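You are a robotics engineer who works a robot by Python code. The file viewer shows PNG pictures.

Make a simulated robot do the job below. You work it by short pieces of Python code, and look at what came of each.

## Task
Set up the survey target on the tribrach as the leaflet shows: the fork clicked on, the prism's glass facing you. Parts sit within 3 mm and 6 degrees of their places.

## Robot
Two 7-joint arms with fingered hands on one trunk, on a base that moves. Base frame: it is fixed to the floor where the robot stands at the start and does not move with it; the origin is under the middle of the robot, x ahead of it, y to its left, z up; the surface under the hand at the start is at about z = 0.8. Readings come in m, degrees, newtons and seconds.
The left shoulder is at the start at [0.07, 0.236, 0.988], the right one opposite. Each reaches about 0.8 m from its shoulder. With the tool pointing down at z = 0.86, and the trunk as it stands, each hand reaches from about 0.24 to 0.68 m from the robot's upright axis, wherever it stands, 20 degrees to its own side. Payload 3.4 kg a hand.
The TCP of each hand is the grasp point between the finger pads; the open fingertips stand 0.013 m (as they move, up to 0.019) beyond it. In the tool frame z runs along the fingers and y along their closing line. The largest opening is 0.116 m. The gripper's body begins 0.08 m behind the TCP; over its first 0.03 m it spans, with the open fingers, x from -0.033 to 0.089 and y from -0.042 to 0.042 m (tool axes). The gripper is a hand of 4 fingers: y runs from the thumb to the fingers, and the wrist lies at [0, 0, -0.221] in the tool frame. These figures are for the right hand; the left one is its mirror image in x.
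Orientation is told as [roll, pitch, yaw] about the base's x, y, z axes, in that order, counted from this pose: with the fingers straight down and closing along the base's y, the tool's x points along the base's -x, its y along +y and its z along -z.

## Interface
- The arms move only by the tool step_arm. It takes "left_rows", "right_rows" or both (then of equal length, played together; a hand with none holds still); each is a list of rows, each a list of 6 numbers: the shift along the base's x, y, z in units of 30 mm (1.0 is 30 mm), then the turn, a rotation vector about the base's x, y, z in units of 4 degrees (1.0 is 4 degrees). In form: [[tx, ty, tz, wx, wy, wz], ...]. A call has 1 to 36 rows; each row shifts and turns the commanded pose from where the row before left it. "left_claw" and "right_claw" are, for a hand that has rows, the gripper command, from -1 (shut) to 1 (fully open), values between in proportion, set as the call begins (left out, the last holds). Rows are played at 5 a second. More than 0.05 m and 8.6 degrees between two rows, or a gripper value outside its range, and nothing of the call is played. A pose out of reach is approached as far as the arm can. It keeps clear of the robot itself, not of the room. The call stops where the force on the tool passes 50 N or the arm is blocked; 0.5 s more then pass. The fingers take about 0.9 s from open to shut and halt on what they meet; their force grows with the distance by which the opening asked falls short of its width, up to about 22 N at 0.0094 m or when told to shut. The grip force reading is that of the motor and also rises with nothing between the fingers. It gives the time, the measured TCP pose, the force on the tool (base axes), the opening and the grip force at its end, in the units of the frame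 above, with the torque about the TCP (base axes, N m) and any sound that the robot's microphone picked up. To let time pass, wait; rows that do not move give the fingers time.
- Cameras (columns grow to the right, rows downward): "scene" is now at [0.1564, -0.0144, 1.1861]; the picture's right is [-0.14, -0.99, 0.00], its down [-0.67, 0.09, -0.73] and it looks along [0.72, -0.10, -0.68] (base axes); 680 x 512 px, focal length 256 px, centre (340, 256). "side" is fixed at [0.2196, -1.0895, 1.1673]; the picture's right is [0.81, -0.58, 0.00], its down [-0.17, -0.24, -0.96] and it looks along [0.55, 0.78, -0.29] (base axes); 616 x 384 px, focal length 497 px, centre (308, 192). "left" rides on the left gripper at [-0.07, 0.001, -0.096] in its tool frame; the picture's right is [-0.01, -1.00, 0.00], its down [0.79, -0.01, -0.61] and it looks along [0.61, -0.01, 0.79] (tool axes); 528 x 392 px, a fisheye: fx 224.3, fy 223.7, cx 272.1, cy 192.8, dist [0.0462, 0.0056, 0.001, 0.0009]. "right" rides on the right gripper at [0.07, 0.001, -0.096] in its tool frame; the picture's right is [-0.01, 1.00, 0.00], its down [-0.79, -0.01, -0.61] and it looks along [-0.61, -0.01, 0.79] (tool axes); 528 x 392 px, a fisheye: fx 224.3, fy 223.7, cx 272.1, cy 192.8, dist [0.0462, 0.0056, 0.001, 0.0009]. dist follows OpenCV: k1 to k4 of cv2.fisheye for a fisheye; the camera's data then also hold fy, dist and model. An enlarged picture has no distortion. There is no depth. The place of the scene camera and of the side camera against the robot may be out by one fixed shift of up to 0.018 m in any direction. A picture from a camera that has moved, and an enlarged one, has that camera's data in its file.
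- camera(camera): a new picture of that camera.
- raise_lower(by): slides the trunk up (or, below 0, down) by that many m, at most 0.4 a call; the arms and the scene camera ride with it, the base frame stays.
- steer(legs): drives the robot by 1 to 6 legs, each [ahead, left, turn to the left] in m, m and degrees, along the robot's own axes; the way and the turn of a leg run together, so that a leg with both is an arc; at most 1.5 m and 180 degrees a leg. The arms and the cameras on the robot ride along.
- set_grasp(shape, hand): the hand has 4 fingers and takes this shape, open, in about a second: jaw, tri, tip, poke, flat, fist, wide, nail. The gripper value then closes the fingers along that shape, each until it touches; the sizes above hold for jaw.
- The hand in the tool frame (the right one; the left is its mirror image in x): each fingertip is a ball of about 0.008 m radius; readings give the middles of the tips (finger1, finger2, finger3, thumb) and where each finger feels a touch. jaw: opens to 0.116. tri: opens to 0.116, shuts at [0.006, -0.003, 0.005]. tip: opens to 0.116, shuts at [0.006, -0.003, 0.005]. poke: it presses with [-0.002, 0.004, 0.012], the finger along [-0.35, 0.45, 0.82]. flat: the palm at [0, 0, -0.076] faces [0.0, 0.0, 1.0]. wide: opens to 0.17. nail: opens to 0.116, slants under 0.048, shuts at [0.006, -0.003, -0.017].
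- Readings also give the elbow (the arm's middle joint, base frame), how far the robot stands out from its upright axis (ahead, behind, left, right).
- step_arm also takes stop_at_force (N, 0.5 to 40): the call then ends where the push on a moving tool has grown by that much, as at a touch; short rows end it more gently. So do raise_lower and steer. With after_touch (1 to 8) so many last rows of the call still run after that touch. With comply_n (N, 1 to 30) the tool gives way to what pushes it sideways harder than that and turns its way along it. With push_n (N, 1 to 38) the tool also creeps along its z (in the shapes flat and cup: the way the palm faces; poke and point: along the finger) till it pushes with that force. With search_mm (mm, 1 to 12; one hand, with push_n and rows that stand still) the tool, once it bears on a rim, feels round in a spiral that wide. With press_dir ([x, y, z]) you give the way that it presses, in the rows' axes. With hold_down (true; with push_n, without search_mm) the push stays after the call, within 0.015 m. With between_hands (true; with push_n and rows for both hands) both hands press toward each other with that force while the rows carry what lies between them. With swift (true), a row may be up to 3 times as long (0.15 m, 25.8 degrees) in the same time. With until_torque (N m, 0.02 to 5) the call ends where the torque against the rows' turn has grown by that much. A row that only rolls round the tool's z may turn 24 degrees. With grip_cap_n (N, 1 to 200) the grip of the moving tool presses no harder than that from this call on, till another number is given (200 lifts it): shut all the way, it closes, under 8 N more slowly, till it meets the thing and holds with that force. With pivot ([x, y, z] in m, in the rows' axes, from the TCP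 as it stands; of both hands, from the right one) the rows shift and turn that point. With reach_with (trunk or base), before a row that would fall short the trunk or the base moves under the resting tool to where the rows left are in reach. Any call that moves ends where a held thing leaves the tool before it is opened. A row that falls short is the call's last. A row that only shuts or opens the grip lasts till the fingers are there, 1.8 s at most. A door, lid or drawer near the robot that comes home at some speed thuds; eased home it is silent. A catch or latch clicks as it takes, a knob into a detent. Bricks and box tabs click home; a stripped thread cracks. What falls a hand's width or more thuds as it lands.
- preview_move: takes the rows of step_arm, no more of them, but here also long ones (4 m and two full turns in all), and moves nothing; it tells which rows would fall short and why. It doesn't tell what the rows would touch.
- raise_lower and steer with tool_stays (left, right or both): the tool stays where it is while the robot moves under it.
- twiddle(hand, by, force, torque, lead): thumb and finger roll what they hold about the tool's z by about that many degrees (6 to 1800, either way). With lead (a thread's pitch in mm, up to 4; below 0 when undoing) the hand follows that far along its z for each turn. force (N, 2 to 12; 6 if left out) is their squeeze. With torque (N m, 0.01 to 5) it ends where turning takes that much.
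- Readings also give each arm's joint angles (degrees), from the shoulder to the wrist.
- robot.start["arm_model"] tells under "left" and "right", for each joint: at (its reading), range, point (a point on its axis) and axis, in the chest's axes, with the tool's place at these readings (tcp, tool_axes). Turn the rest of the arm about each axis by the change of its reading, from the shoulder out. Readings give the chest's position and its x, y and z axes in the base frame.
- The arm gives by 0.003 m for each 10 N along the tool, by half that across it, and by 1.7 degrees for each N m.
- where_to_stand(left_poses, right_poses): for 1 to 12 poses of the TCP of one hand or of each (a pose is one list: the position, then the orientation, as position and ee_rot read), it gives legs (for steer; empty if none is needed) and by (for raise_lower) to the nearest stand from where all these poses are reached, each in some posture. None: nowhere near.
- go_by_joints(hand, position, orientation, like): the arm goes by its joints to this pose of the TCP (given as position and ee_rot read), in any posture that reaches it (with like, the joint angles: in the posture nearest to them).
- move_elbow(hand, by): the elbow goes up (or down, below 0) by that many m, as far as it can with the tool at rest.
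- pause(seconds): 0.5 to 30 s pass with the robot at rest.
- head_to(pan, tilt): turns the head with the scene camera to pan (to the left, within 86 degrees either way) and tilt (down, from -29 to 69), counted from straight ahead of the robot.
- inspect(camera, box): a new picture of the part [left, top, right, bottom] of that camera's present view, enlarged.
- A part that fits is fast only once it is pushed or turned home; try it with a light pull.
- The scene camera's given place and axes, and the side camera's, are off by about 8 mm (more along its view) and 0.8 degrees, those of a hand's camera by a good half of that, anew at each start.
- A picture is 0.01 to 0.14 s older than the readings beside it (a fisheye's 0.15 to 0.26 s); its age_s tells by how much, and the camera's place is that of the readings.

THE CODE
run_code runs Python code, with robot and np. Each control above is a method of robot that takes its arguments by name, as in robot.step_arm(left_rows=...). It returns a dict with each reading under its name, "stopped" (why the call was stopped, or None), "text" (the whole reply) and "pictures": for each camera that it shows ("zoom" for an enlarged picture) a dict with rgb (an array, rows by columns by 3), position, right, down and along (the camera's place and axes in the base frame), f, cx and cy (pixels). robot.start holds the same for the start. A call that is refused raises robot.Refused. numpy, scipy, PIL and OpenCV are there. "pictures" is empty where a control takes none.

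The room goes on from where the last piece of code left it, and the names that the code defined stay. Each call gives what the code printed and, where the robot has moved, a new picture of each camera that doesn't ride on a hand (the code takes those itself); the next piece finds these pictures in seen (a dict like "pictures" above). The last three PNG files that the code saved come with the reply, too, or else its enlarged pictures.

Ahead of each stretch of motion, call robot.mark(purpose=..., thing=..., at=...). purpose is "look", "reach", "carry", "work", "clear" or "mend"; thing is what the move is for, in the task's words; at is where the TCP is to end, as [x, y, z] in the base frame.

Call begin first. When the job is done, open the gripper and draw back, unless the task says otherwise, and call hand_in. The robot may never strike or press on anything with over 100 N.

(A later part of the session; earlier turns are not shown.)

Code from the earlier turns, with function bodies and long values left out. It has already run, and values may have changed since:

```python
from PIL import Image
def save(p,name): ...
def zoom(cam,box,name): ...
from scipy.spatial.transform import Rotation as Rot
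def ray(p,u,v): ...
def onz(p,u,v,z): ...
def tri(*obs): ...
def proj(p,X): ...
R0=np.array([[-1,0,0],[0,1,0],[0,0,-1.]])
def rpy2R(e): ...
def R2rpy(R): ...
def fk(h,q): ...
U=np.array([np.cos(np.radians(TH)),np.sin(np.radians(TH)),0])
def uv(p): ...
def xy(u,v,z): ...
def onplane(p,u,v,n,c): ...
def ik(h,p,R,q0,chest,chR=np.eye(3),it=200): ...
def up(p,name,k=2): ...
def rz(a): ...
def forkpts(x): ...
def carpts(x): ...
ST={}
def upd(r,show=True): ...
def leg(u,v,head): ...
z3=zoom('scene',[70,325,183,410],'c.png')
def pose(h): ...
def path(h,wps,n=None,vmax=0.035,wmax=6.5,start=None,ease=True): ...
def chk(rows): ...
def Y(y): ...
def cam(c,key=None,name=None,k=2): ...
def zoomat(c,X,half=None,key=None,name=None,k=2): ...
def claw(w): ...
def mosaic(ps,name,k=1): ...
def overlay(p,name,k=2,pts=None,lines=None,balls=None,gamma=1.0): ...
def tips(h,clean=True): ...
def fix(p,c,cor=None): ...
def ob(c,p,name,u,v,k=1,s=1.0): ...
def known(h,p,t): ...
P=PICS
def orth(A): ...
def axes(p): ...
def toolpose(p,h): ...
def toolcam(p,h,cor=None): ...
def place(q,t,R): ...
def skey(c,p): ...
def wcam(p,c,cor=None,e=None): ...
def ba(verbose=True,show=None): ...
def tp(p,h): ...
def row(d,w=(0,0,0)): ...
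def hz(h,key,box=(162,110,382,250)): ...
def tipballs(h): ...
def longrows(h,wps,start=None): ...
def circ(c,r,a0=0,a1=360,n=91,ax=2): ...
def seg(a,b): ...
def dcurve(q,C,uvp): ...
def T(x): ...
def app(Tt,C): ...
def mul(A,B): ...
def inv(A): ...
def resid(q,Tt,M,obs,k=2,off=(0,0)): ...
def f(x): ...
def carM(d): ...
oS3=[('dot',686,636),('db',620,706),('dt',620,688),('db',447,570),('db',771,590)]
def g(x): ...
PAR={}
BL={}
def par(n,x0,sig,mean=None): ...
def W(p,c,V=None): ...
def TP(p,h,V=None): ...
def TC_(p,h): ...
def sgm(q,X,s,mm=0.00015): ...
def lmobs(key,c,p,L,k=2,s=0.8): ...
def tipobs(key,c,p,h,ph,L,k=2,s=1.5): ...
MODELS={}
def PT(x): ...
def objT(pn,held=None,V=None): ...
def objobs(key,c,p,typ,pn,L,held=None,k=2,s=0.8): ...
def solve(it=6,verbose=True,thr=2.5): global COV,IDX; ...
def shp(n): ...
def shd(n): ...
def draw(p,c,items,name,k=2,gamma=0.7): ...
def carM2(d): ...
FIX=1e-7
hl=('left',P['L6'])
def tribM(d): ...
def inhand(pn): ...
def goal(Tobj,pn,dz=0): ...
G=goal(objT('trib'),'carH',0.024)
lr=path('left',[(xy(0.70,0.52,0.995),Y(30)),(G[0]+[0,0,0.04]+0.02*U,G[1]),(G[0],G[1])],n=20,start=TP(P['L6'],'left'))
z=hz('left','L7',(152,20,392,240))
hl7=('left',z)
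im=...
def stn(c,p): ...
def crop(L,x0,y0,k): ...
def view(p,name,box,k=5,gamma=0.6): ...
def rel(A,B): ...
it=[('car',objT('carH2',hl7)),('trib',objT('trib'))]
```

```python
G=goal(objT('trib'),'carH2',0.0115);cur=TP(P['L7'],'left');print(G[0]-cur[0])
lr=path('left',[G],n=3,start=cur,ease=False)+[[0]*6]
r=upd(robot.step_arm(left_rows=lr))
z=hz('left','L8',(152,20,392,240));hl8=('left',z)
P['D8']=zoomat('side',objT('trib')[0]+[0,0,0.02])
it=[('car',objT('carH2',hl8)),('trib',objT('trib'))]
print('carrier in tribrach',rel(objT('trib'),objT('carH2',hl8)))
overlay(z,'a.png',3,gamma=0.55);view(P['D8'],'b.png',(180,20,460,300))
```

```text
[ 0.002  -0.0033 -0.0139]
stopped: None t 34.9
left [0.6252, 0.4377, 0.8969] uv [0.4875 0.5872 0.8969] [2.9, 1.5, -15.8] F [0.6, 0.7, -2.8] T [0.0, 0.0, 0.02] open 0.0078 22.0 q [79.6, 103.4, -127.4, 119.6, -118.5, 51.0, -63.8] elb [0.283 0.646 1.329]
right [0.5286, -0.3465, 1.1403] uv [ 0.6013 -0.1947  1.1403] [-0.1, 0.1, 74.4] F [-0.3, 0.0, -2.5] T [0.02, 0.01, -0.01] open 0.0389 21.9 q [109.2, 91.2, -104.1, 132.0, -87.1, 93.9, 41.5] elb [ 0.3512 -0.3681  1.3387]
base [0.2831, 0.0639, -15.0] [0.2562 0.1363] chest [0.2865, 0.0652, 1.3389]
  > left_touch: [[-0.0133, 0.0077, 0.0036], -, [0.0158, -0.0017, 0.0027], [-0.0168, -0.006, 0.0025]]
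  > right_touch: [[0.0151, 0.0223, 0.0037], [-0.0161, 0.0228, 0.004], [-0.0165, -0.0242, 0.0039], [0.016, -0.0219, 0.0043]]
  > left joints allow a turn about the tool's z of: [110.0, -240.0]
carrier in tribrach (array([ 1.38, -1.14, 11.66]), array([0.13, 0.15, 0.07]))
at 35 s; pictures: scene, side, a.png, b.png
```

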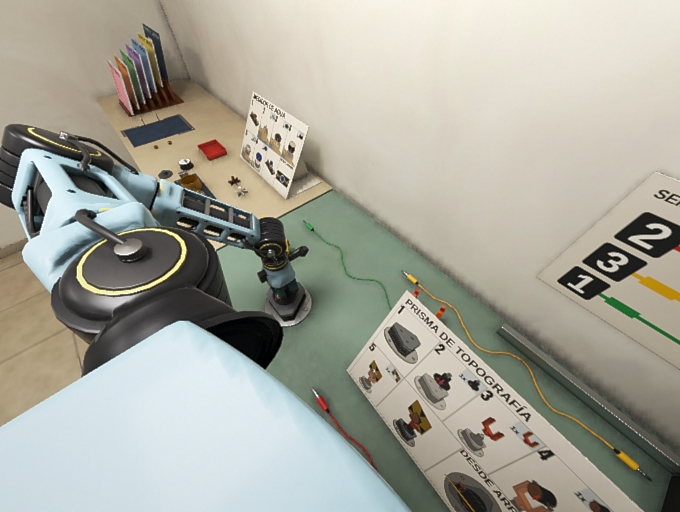

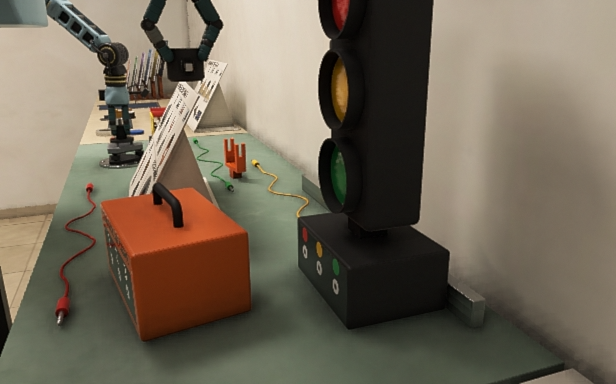

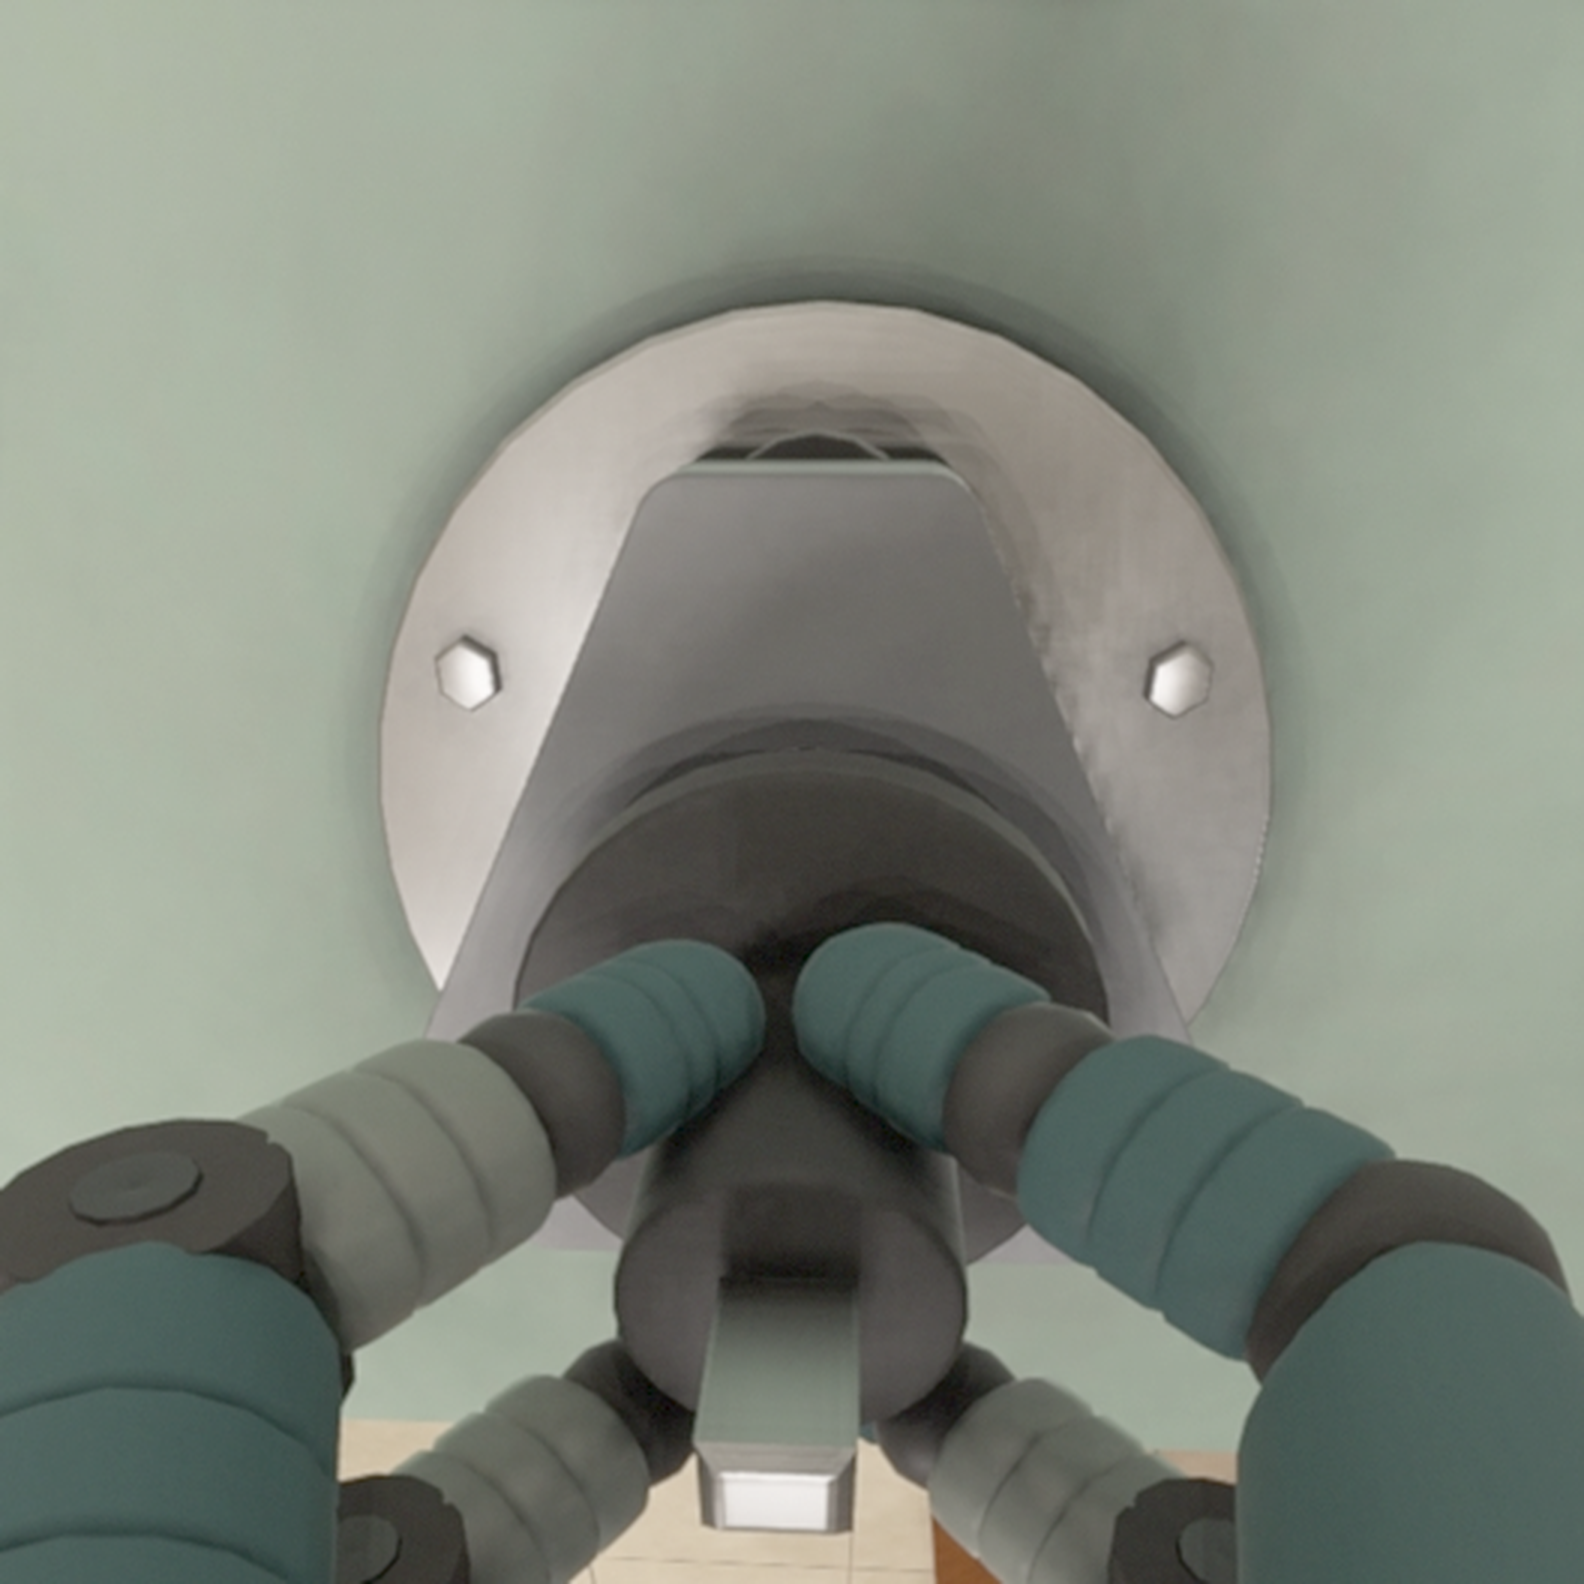

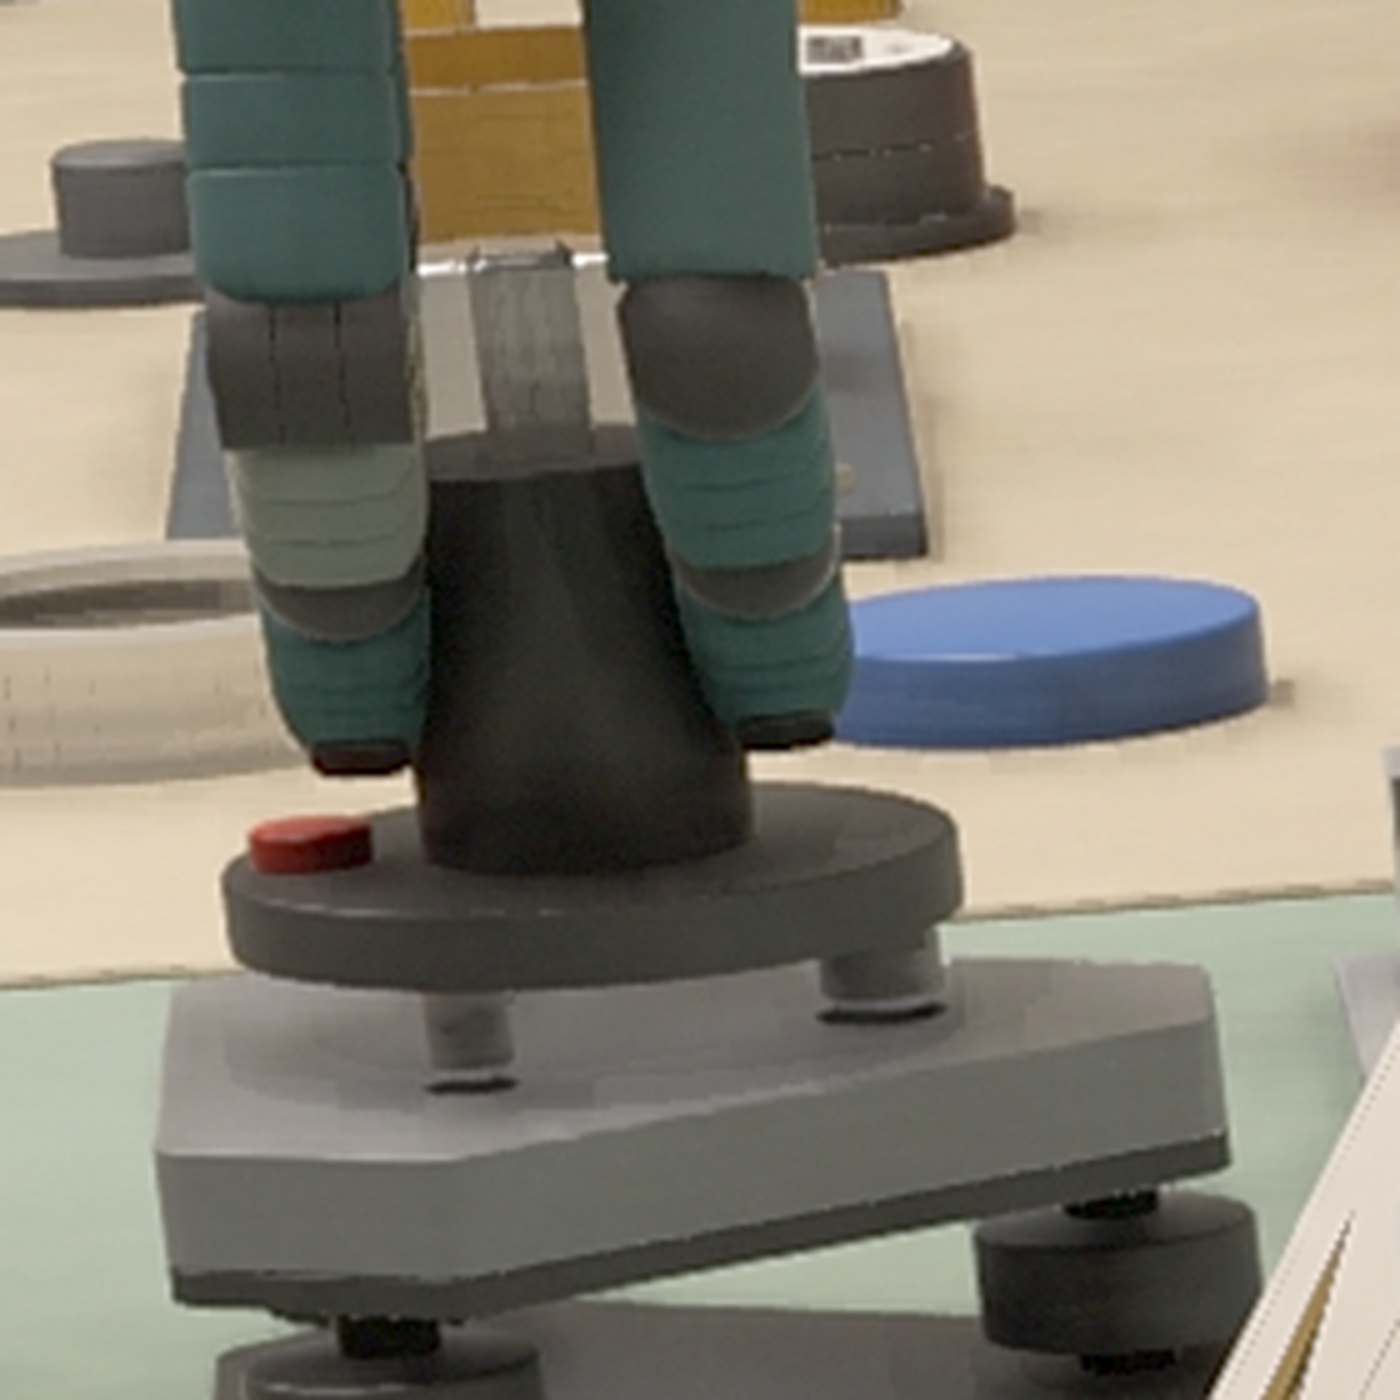

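```python
objobs('tr_L7','left',P['L7'],'trib','trib',[('eF',780,424),('eF',920,428),('eFL',645,551),('eFL',560,740),('eFL',470,945),('eFR',1030,535),('eFR',1100,728),('eFR',1180,950)],k=3)
def snap(p,L,k,curves,rad=2.5,gamma=0.6):
    """move each clicked edge point to the strongest edge along the model's normal"""
    from scipy.ndimage import map_coordinates,gaussian_filter
    img=gaussian_filter((p['rgb']/255.)**gamma,(0.7,0.7,0));out=[]
    for n,u,v in L:
        s=curves[n];x=np.array([u/k,v/k])
        if len(s)>1:
            a=s[:-1];d=s[1:]-a;t=np.clip(((x-a)*d).sum(1)/(d*d).sum(1),0,1);i=np.argmin(((a+t[:,None]*d-x)**2).sum(1));tg=d[i]/np.linalg.norm(d[i]);nr=np.array([-tg[1],tg[0]])
            o=np.arange(-rad-0.5,rad+0.51,0.1);pr=0
            for b in(-3,-1.5,0,1.5,3):
                q=x+o[:,None]*nr+b*tg-0.5;pr=pr+np.stack([map_coordinates(img[...,c],[q[:,1],q[:,0]],order=1) for c in range(3)],1)
            g=np.linalg.norm(pr[10:]-pr[:-10],axis=1);x=x+o[5+np.argmax(g)]*nr
        out.append((n,x[0]*k,x[1]*k))
    return out
def curves(p,c,typ,Tt): q=W(p,c);return {n:proj(q,app(Tt,v)) for n,v in MODELS[typ](PAR['dim_'+typ]).items()}
L_=snap(P['L8'],[('eF',740,472),('eF',890,474),('eFL',608,585),('eFL',545,745),('eFL',445,985),('eFR',1010,575),('eFR',1090,790),('eFR',1170,985),('eN',580,1250),('eN',1040,1262)],3,curves(P['L8'],'left','trib',objT('trib')),1.5);print(np.round([x[1:] for x in L_]))
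objobs('tr_L8','left',P['L8'],'trib','trib',L_,k=3)
objobs('c_L8','left',P['L8'],'car','carH2',[('sFL',693,1444),('sFR',858,1446),('top',775,1503),('st',614,1300),('st',967,1305),('db',825,749),('dt',825,779),('dt',513,995),('dt',1107,1015),('db',660,790),('db',980,797)],hl8,k=3)
objobs('c_D8','side',P['D8'],'car','carH2',crop([('pR',473,1067),('pB',885,997),('top',519,248),('dot',311,828),('db',595,988),('dt',595,909),('st',535,475),('sb',585,873)],180,20,5),hl8,k=1,s=0.5)
solve(3);print('carrier in tribrach',rel(objT('trib'),objT('carH2',hl8)))
```

```text
[[ 740.  471.]
 [ 890.  474.]
 [ 606.  584.]
 [ 542.  744.]
 [ 444.  985.]
 [1006.  577.]
 [1092.  789.]
 [1170.  985.]
 [ 580. 1251.]
 [1040. 1266.]]
  res car_L2 [ 0.7 -0.  -0.1  0.7  0.6 -0.9  0.  -0.4 -0.1 -0.8 -1.4 -1.1 -0.1 -1.1
 -0.2 -0.5  1.5  3.2 -1.   0.2 -0.   0.2]
scene [-2.  -1.6 -1.1] [-0.29  0.76  0.31]
side [6.8 4.6 9.8] [-0.1  -0.13  0.46]
left [ 0.7 -0.1  3.8] [-0.21 -0.19  0.12]
right [  0.4  -2.9 -10.3] [-0.03 -0.23  0.23]
carrier in tribrach (array([ 0.33, -1.05, 11.24]), array([0.09, 0.09, 0.04]))
at 35 s; pictures: none, as the robot has not moved
```

```python
Rt=objT('trib')[1]
rows=[row(Rt@[-0.0003,0.001,-0.0005]),row([0,0,-0.001])]+[row([0,0,-0.0015])]*8
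r=upd(robot.step_arm(left_rows=rows,stop_at_force=5))
z=hz('left','L9',(152,20,392,240));hl9=('left',z)
P['D9']=zoomat('side',objT('trib')[0]+[0,0,0.02])
print('carrier in tribrach',rel(objT('trib'),objT('carH2',hl9)))
overlay(z,'a.png',2,gamma=0.55);view(P['D9'],'b.png',(180,20,460,300),4)
```

```text
stopped: stopped in row 10 (left hand): the force on the tool changed by as much as was asked; the commanded pose now lies on the row's line, as far along as the tool got t 37.8
left [0.6259, 0.4399, 0.8852] uv [0.4876 0.5895 0.8852] [2.9, 1.5, -15.8] F [0.2, -0.5, -1.4] T [0.02, 0.03, 0.02] open 0.0078 22.6 q [73.8, 100.8, -124.1, 117.9, -118.6, 48.0, -62.1] elb [0.2953 0.6465 1.3268]
right [0.5287, -0.3466, 1.1402] uv [ 0.6014 -0.1948  1.1402] [-0.1, 0.1, 74.4] F [-0.1, -0.6, -2.3] T [0.01, 0.03, 0.01] open 0.0389 22.2 q [109.3, 91.1, -103.9, 132.0, -86.8, 94.2, 41.5] elb [ 0.3539 -0.3698  1.3383]
base [0.2832, 0.0639, -15.0] [0.2563 0.1364] chest [0.2867, 0.0672, 1.3359]
  > left_touch: [[-0.0134, 0.0081, 0.0032], -, [0.0155, -0.0026, 0.0026], [-0.0173, -0.0061, 0.0016]]
  > right_touch: [[0.0153, 0.0213, 0.0042], [-0.0158, 0.0226, 0.0037], [-0.0162, -0.0241, 0.0039], [0.0159, -0.0219, 0.0042]]
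  > left joints allow a turn about the tool's z of: [110.0, -240.0]
  > stopped in row 10 (left hand): the force on the tool changed by as much as was asked; the commanded pose now lies on the row's line, as far along as the tool got
carrier in tribrach (array([ 1.42,  0.86, -0.55]), array([0.12, 0.03, 0.09]))
at 38 s; pictures: scene, side, a.png, b.png
```

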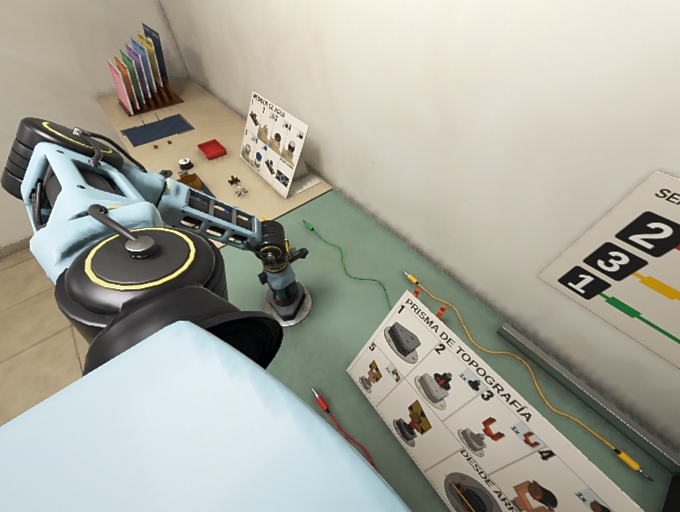

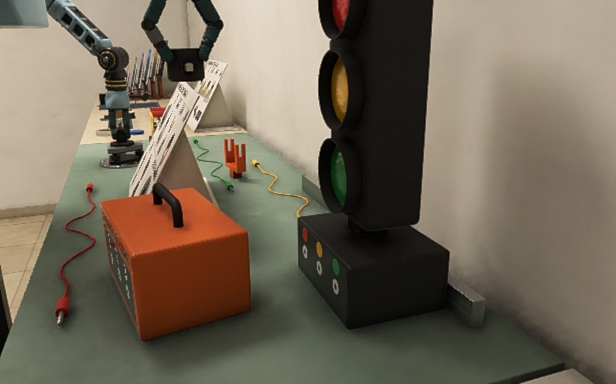

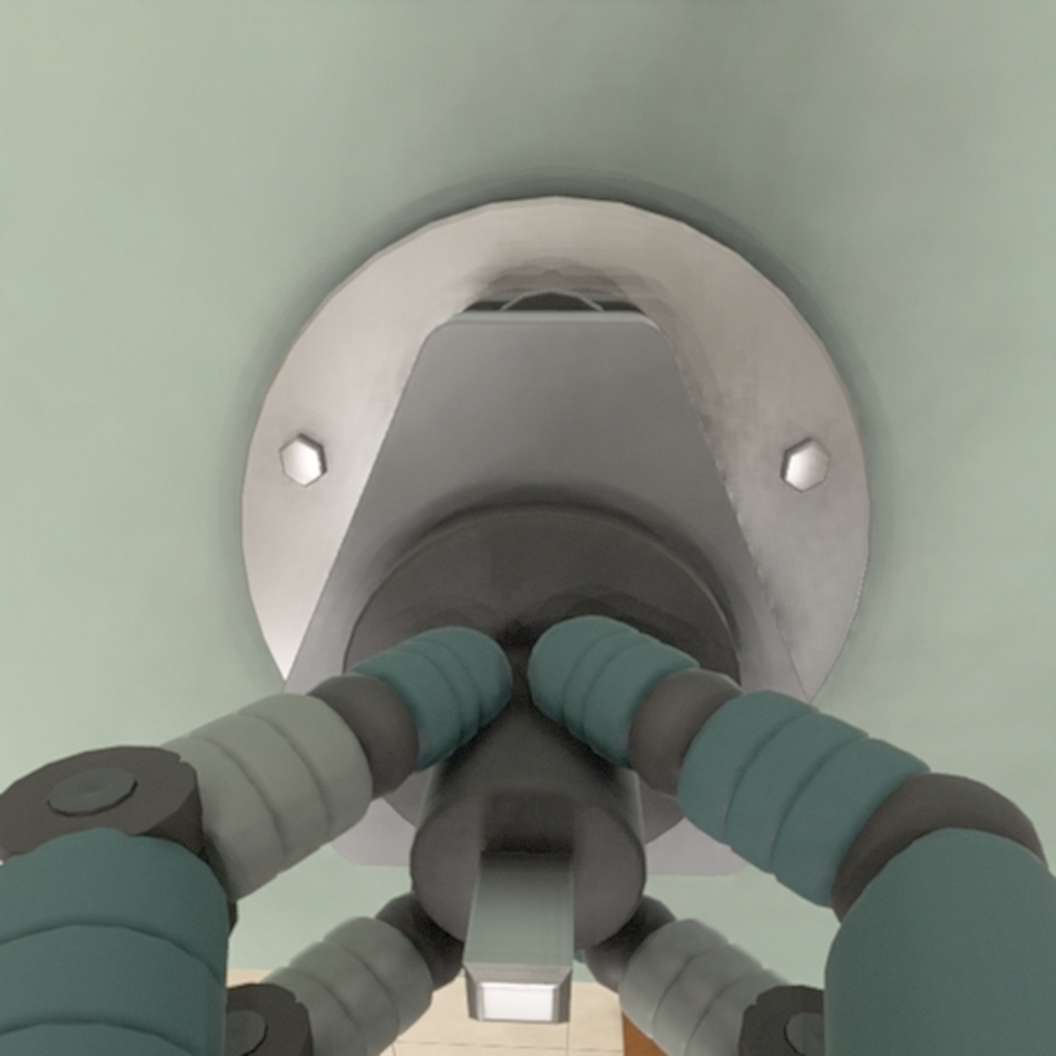

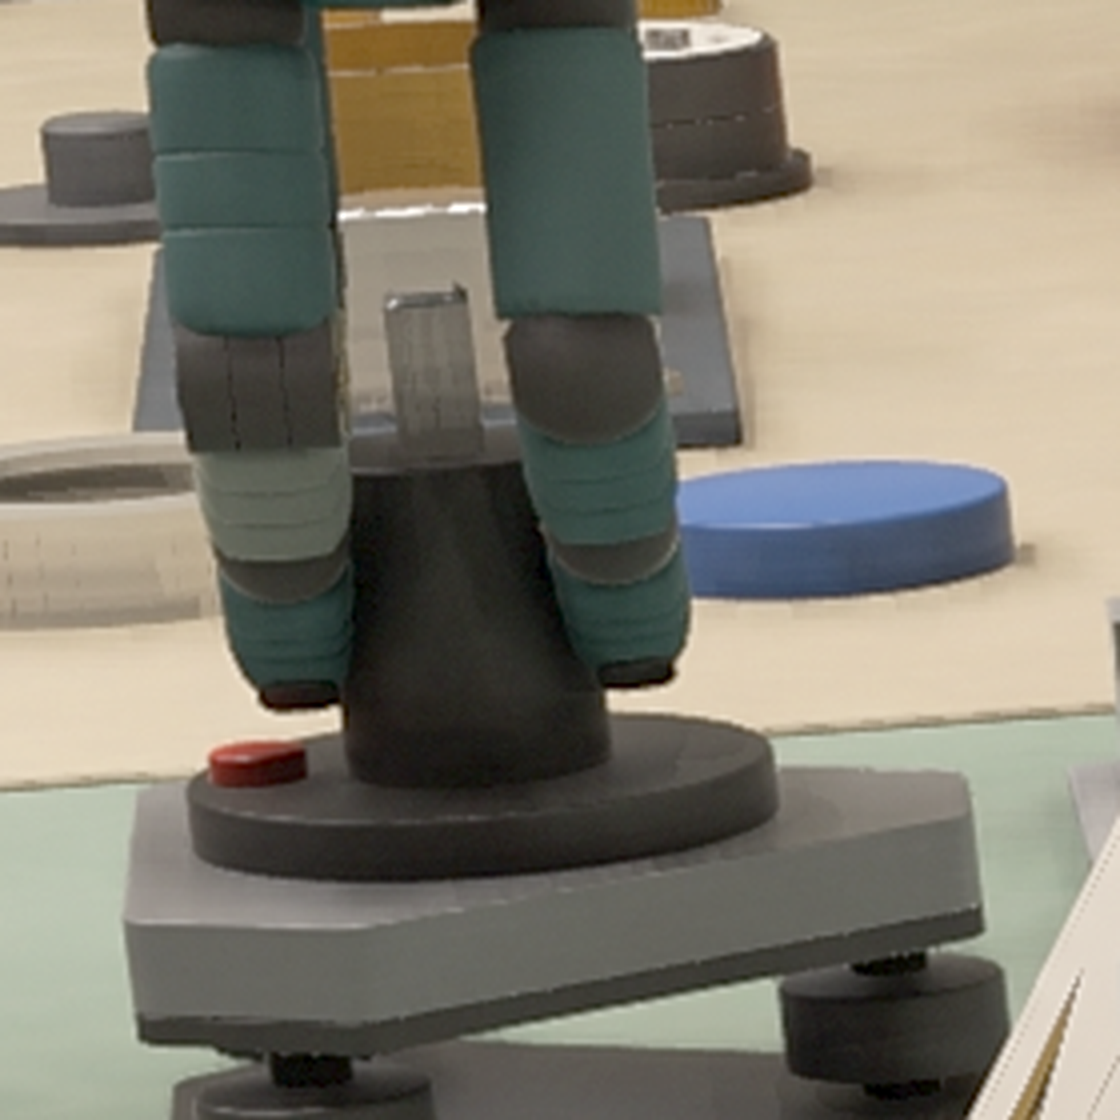

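```python
def lm(n): return PAR['lm_'+n]
FC=(lm('fFL')+lm('fFR')+lm('fNL')+lm('fNR'))/4;d=lm('fFL')+lm('fNL')-lm('fFR')-lm('fNR');FY=np.degrees(np.arctan2(d[1],d[0]))-90;print(FC,FY)
pl,Rl=pose('left')
robot.mark(purpose='clear',thing='carrier',at=(pl+[0,0,0.075]).tolist())
p1=pl+[0,0,0.075]
rows=[[0]*6]*3+[row([0,0,d]) for d in (0.008,0.017,0.025,0.025)]
r=upd(robot.step_arm(left_rows=rows,left_claw=claw(0.052)),False);print(r['stopped'],r['left_position'],r['left_wrist_force'])
lr=path('left',[(xy(0.60,0.56,1.0),Y(15)),(xy(0.755,0.45,1.0),Y(55)),(FC+[0,0,0.055],Y(FY+90))],n=19);chk(lr)
print(robot.preview_move(left_rows=lr)['text'].split('\n')[0])
robot.mark(purpose='reach',thing='fork',at=(FC+[0,0,-0.063]).tolist())
r=upd(robot.step_arm(left_rows=lr))
z=hz('left','L10',(182,50,362,230));overlay(z,'a.png',3,gamma=0.7)
P['D10']=zoomat('side',FC+[0,0,-0.03]);overlay(P['D10'],'b.png',2,gamma=0.7)
P['S10']=zoomat('scene',objT('trib')[0]+[0,0,0.03]);P['D10t']=zoomat('side',objT('trib')[0]+[0,0,0.03])
draw(P['D10t'],'side',[('car',objT('trib'))],'c.png')
```

```text
[0.8222 0.0865 0.9007] -6.22030316311087
None [0.6257, 0.4399, 0.9608] [0.5, 0.2, 0.8]
19 rows; max step 0.033552708521307026 5.754152620248818
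every row is in reach
stopped: None t 44.9
left [0.8189, 0.082, 0.9559] uv [0.7682 0.2952 0.9559] [0.0, -0.3, 83.7] F [0.2, 0.1, 0.1] T [-0.01, -0.01, -0.01] open 0.0531 0.1 q [77.8, 32.7, -101.6, 81.4, -98.1, 70.7, 60.0] elb [0.5635 0.4985 1.2851]
right [0.5279, -0.3474, 1.1395] uv [ 0.6009 -0.1958  1.1395] [-0.1, 0.0, 74.4] F [-0.1, 0.6, -2.2] T [-0.01, 0.0, -0.03] open 0.0393 21.8 q [109.1, 91.5, -104.1, 132.4, -87.2, 93.9, 41.5] elb [ 0.3486 -0.3704  1.3429]
base [0.2831, 0.0639, -15.0] [0.2562 0.1363] chest [0.2875, 0.0626, 1.3395]
  > right_touch: [[0.0158, 0.0224, 0.0039], [-0.0156, 0.0238, 0.0044], [-0.0163, -0.0237, 0.0041], [0.0166, -0.0216, 0.0048]]
  > left joints allow a turn about the tool's z of: [230.0, -110.0]
at 45 s; pictures: scene, side, a.png, b.png, c.png
```

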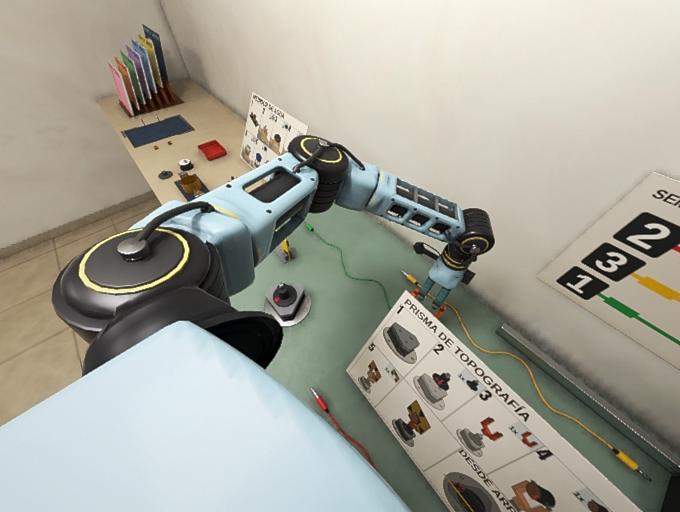

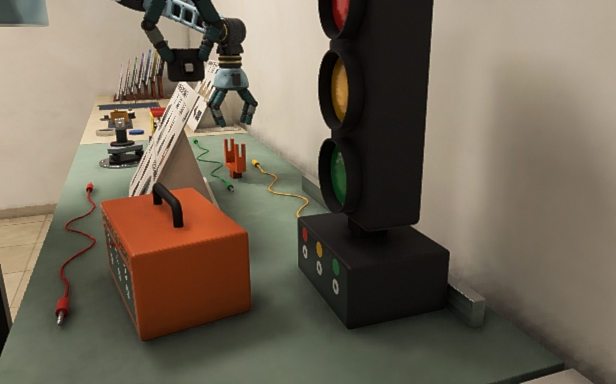

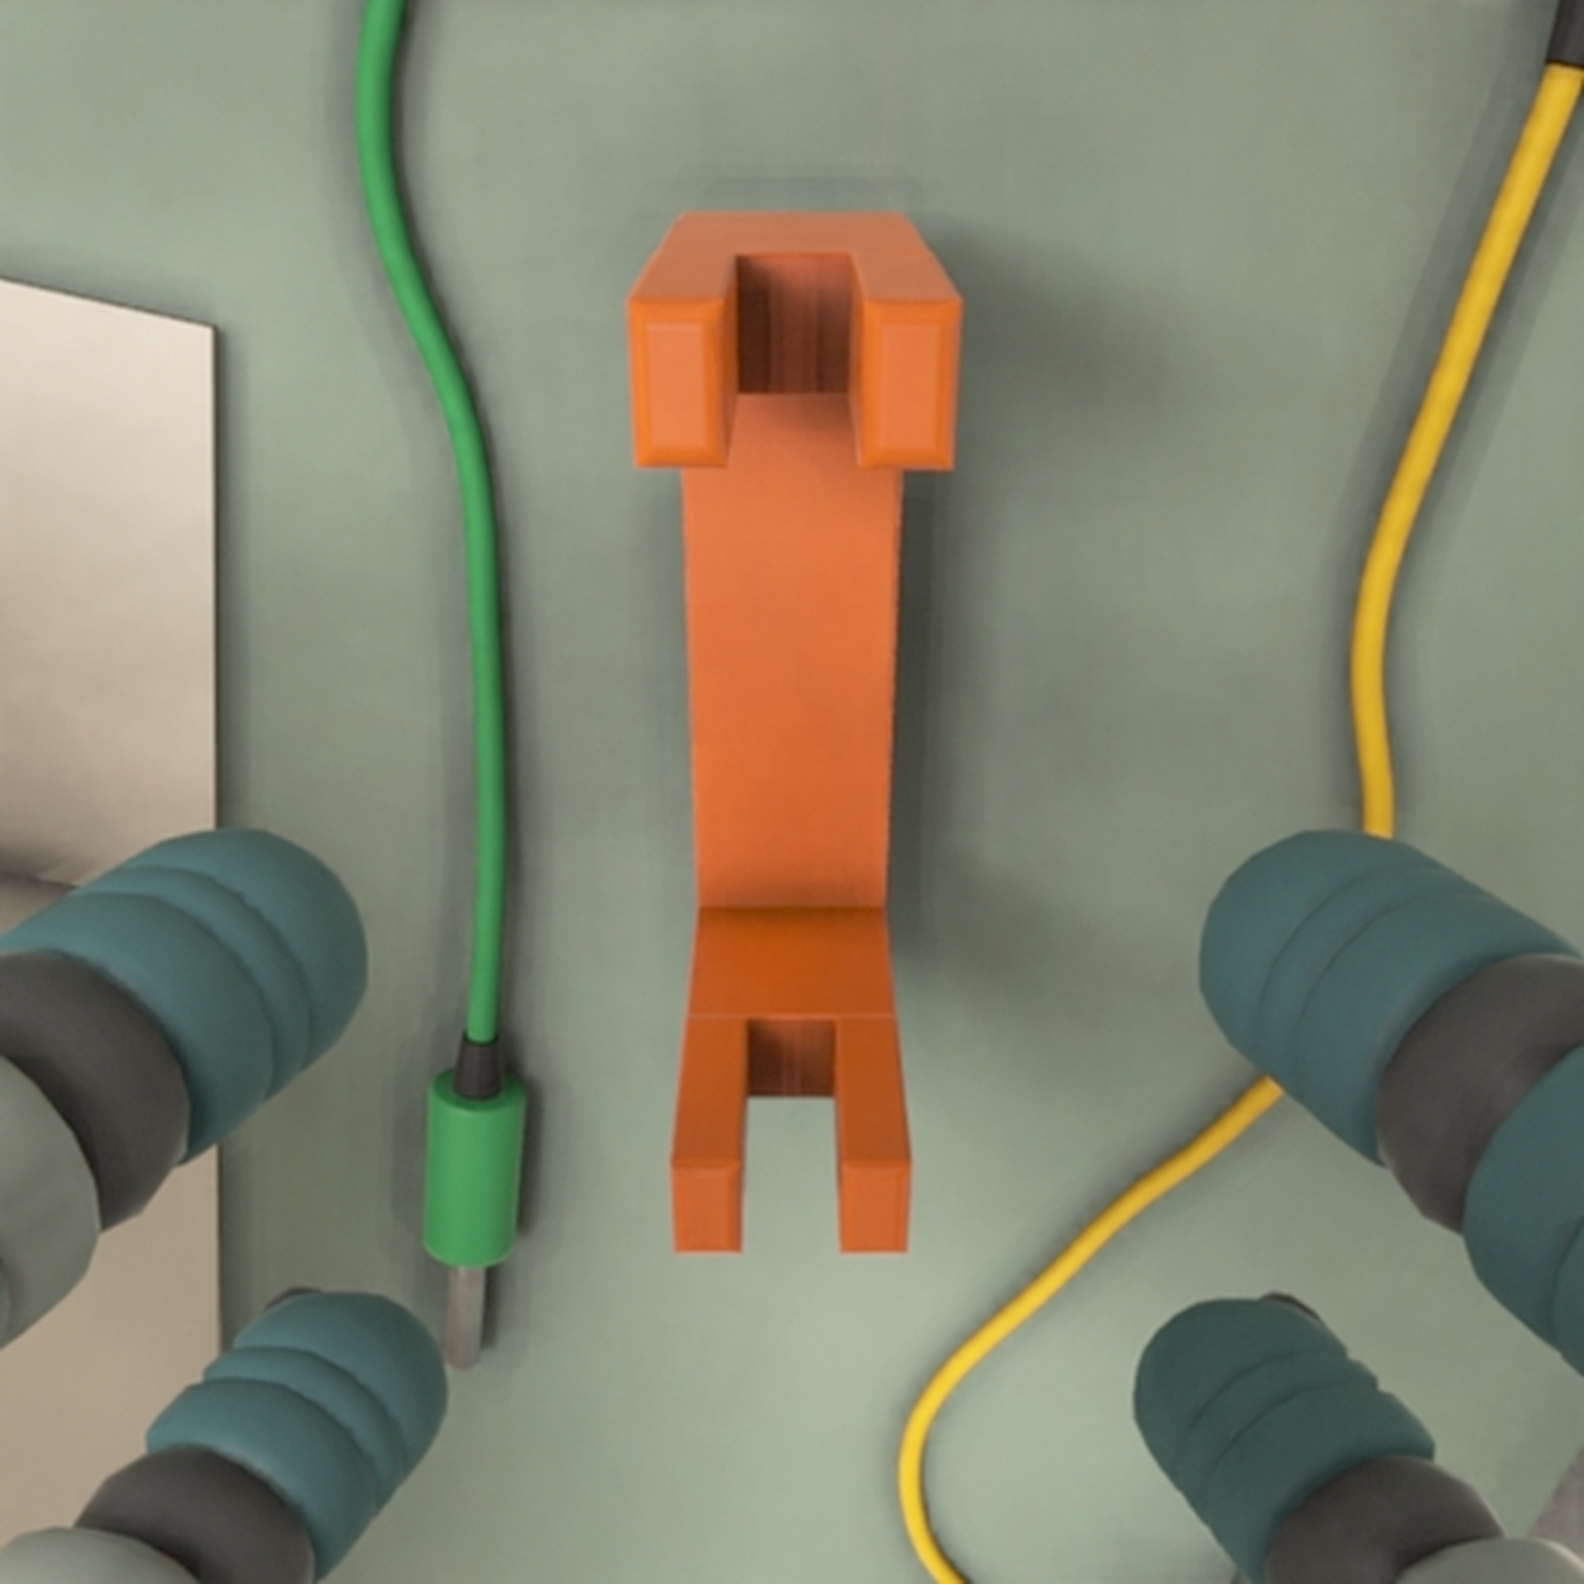

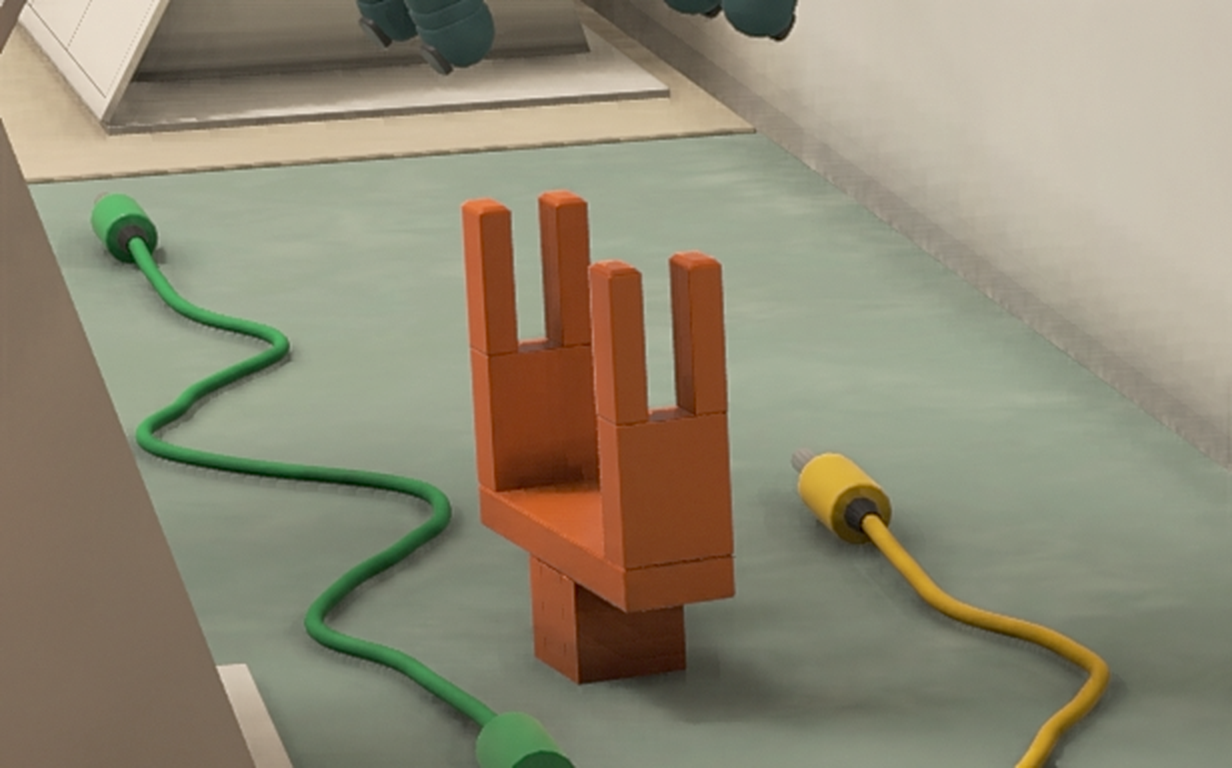

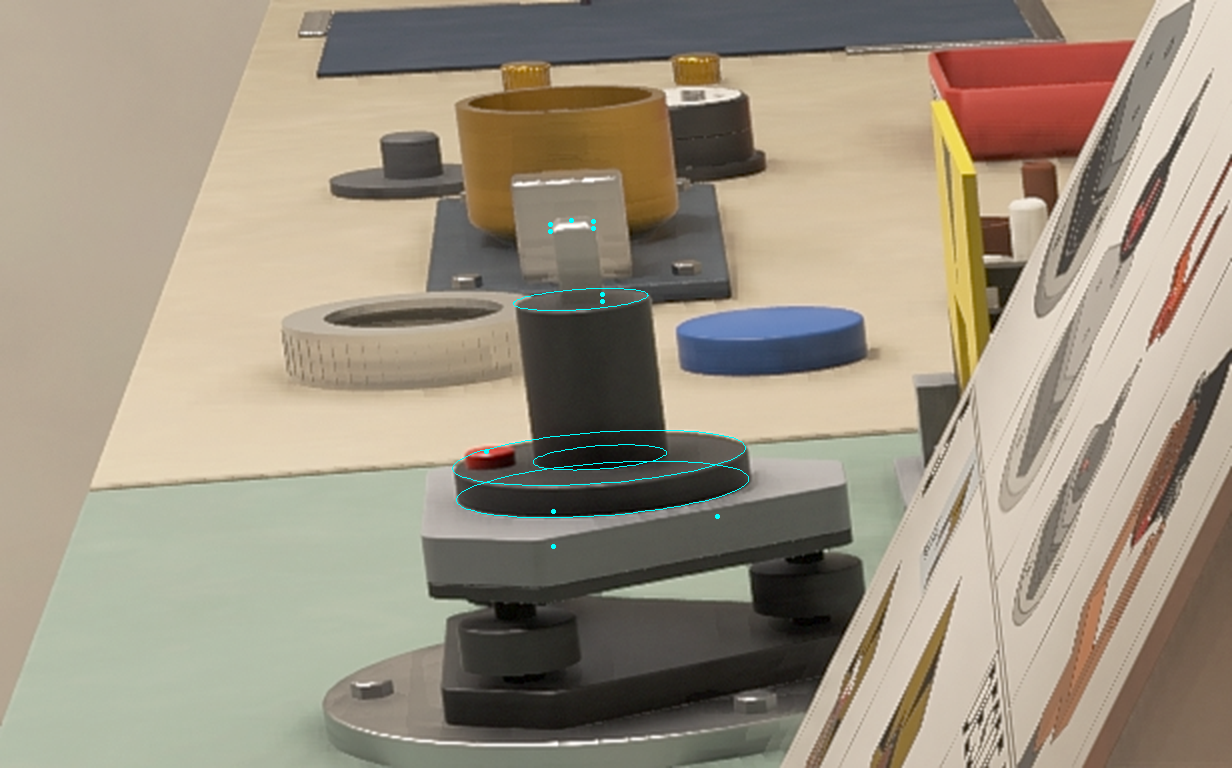

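```python
def forkM(d):
    Wd,Dh,Tk,Sx,Sy,h1,h2,h3,h4,g_=d;M={}
    for a,x in (('N',-Dh),('F',Dh),('n',-g_),('f',g_)):
        for b,sy in (('L',1),('R',-1)):
            for c,y in (('o',Wd),('i',Wd-Tk)):
                for l,z in (('1',h1),('2',h2),('3',h3),('4',h4)):
                    if l in '12' and a in 'nf' or (l=='1' and c=='i'): continue
                    M[a+b+c+l]=np.array([[x,sy*y,z]])
    for a,x in (('N',-1),('F',1)):
        for b,y in (('L',1),('R',-1)):
            M['s'+a+b]=np.array([[x*Sx,y*Sy,0]]);M['v'+a+b]=seg([x*Sx,y*Sy,0],[x*Sx,y*Sy,h1])
            M['e'+a+b]=seg([x*Dh,y*Wd,h1],[x*Dh,y*Wd,h4])
        M['bar'+a]=seg([x*Dh,-Wd,h2],[x*Dh,Wd,h2]);M['barb'+a]=seg([x*Dh,-Wd,h1],[x*Dh,Wd,h1]);M['sb'+a]=seg([x*Sx,-Sy,0],[x*Sx,Sy,0])
    for b,y in (('L',1),('R',-1)): M['sb'+b]=seg([-Sx,y*Sy,0],[Sx,y*Sy,0])
    return M
MODELS['fork']=forkM;par('dim_fork',[0.045,0.013,0.011,0.013,0.013,0.024,0.033,0.065,0.097,0.005],0.003)
par('fork0',[0.822,0.0865,0.802,0,0,np.radians(-6.2)],[1,1,1,FIX,FIX,1])
objobs('f_L10','left',P['L10'],'fork','fork0',[('NLo4',628,298),('FLo4',963,299),('NLi4',636,468),('FLi4',954,471),('nLi4',726,468),('fLi4',860,469),('nLo3',737,255),('fLo3',853,255),('nLi3',738,393),('fLi3',849,393),('NLo1',680,213),('FLo1',906,213),('NRi2',699,907),('FRi2',886,907),('NRi3',686,1016),('FRi3',896,1016),('nRi3',748,1018),('fRi3',835,1018),('nRo3',750,1096),('fRo3',833,1096),('NRi4',671,1162),('FRi4',912,1162),('NRo4',676,1252),('FRo4',907,1253),('nRo4',741,1252),('fRo4',842,1252)],k=3,s=1.0)
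objobs('f_D10','side',P['D10'],'fork','fork0',[('NRo1',626,612),('FRo1',734,596),('NRo2',624,570),('FRo2',732,556),('NRo3',616,426),('FRo3',727,411),('NRi3',598,417),('NLo1',482,523),('NLo2',480,487),('NLi2',496,491),('NLo3',471,350),('NLi3',488,355),('FRo4',722,264),('NLo4',462,207),('sNR',580,684),('sFR',686,669),('sNL',535,657)])
objobs('f_S1','scene',z3,'fork','fork0',[('FRo1',1008,492),('NRo1',984,599),('FRo3',916,411),('NRo3',891,521),('NRi3',832,536),('NRi2',903,594),('FLi2',586,580),('FLi3',498,519),('NLi3',462,634),('NLo3',399,651)])
lmobs('lm_L10','left',P['L10'],[('standL',214,325)],3,2)
solve();shp('fork0');shd('dim_fork')
cur=TP(P['L10'],'left');print('tcp',cur[0],'fork in tool',rel((cur[0],cur[1]@R0),objT('fork0')))
draw(P['L10'],'left',[('fork',objT('fork0'))],'a.png');draw(P['D10'],'side',[('fork',objT('fork0'))],'b.png')
```

```text
res car_L2 [ 0.6 -0.1 -0.1  0.6  0.6 -0.9  0.1 -0.4 -0.1 -0.8 -1.4 -1.1 -0.1 -1.1
 -0.  -0.5  1.6  3.4 -1.1  0.2 -0.1  0.2]
scene [-4.1 -1.  -1.9] [-0.25  0.92  0.27]
side [ 6.9  5.  10.8] [-0.07 -0.15  0.4 ]
left [ 0.9 -0.1  4.4] [-0.2  -0.18  0.14]
right [  0.5  -2.9 -10.4] [-0.04 -0.25  0.19]
fork0 [0.8216 0.086  0.8016] [ 0.    0.   -6.25] +- [0.39 0.38 1.14] [0.  0.  0.1]
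dim_fork [45.7 12.8 11.6 12.7 13.9 24.3 33.8 65.6 98.5  5.4]
tcp [0.8206 0.0827 0.955 ] fork in tool (array([   2.65,   -0.51, -153.37]), array([ -0.3 ,   0.03, -89.88]))
at 45 s; pictures: a.png, b.png
```

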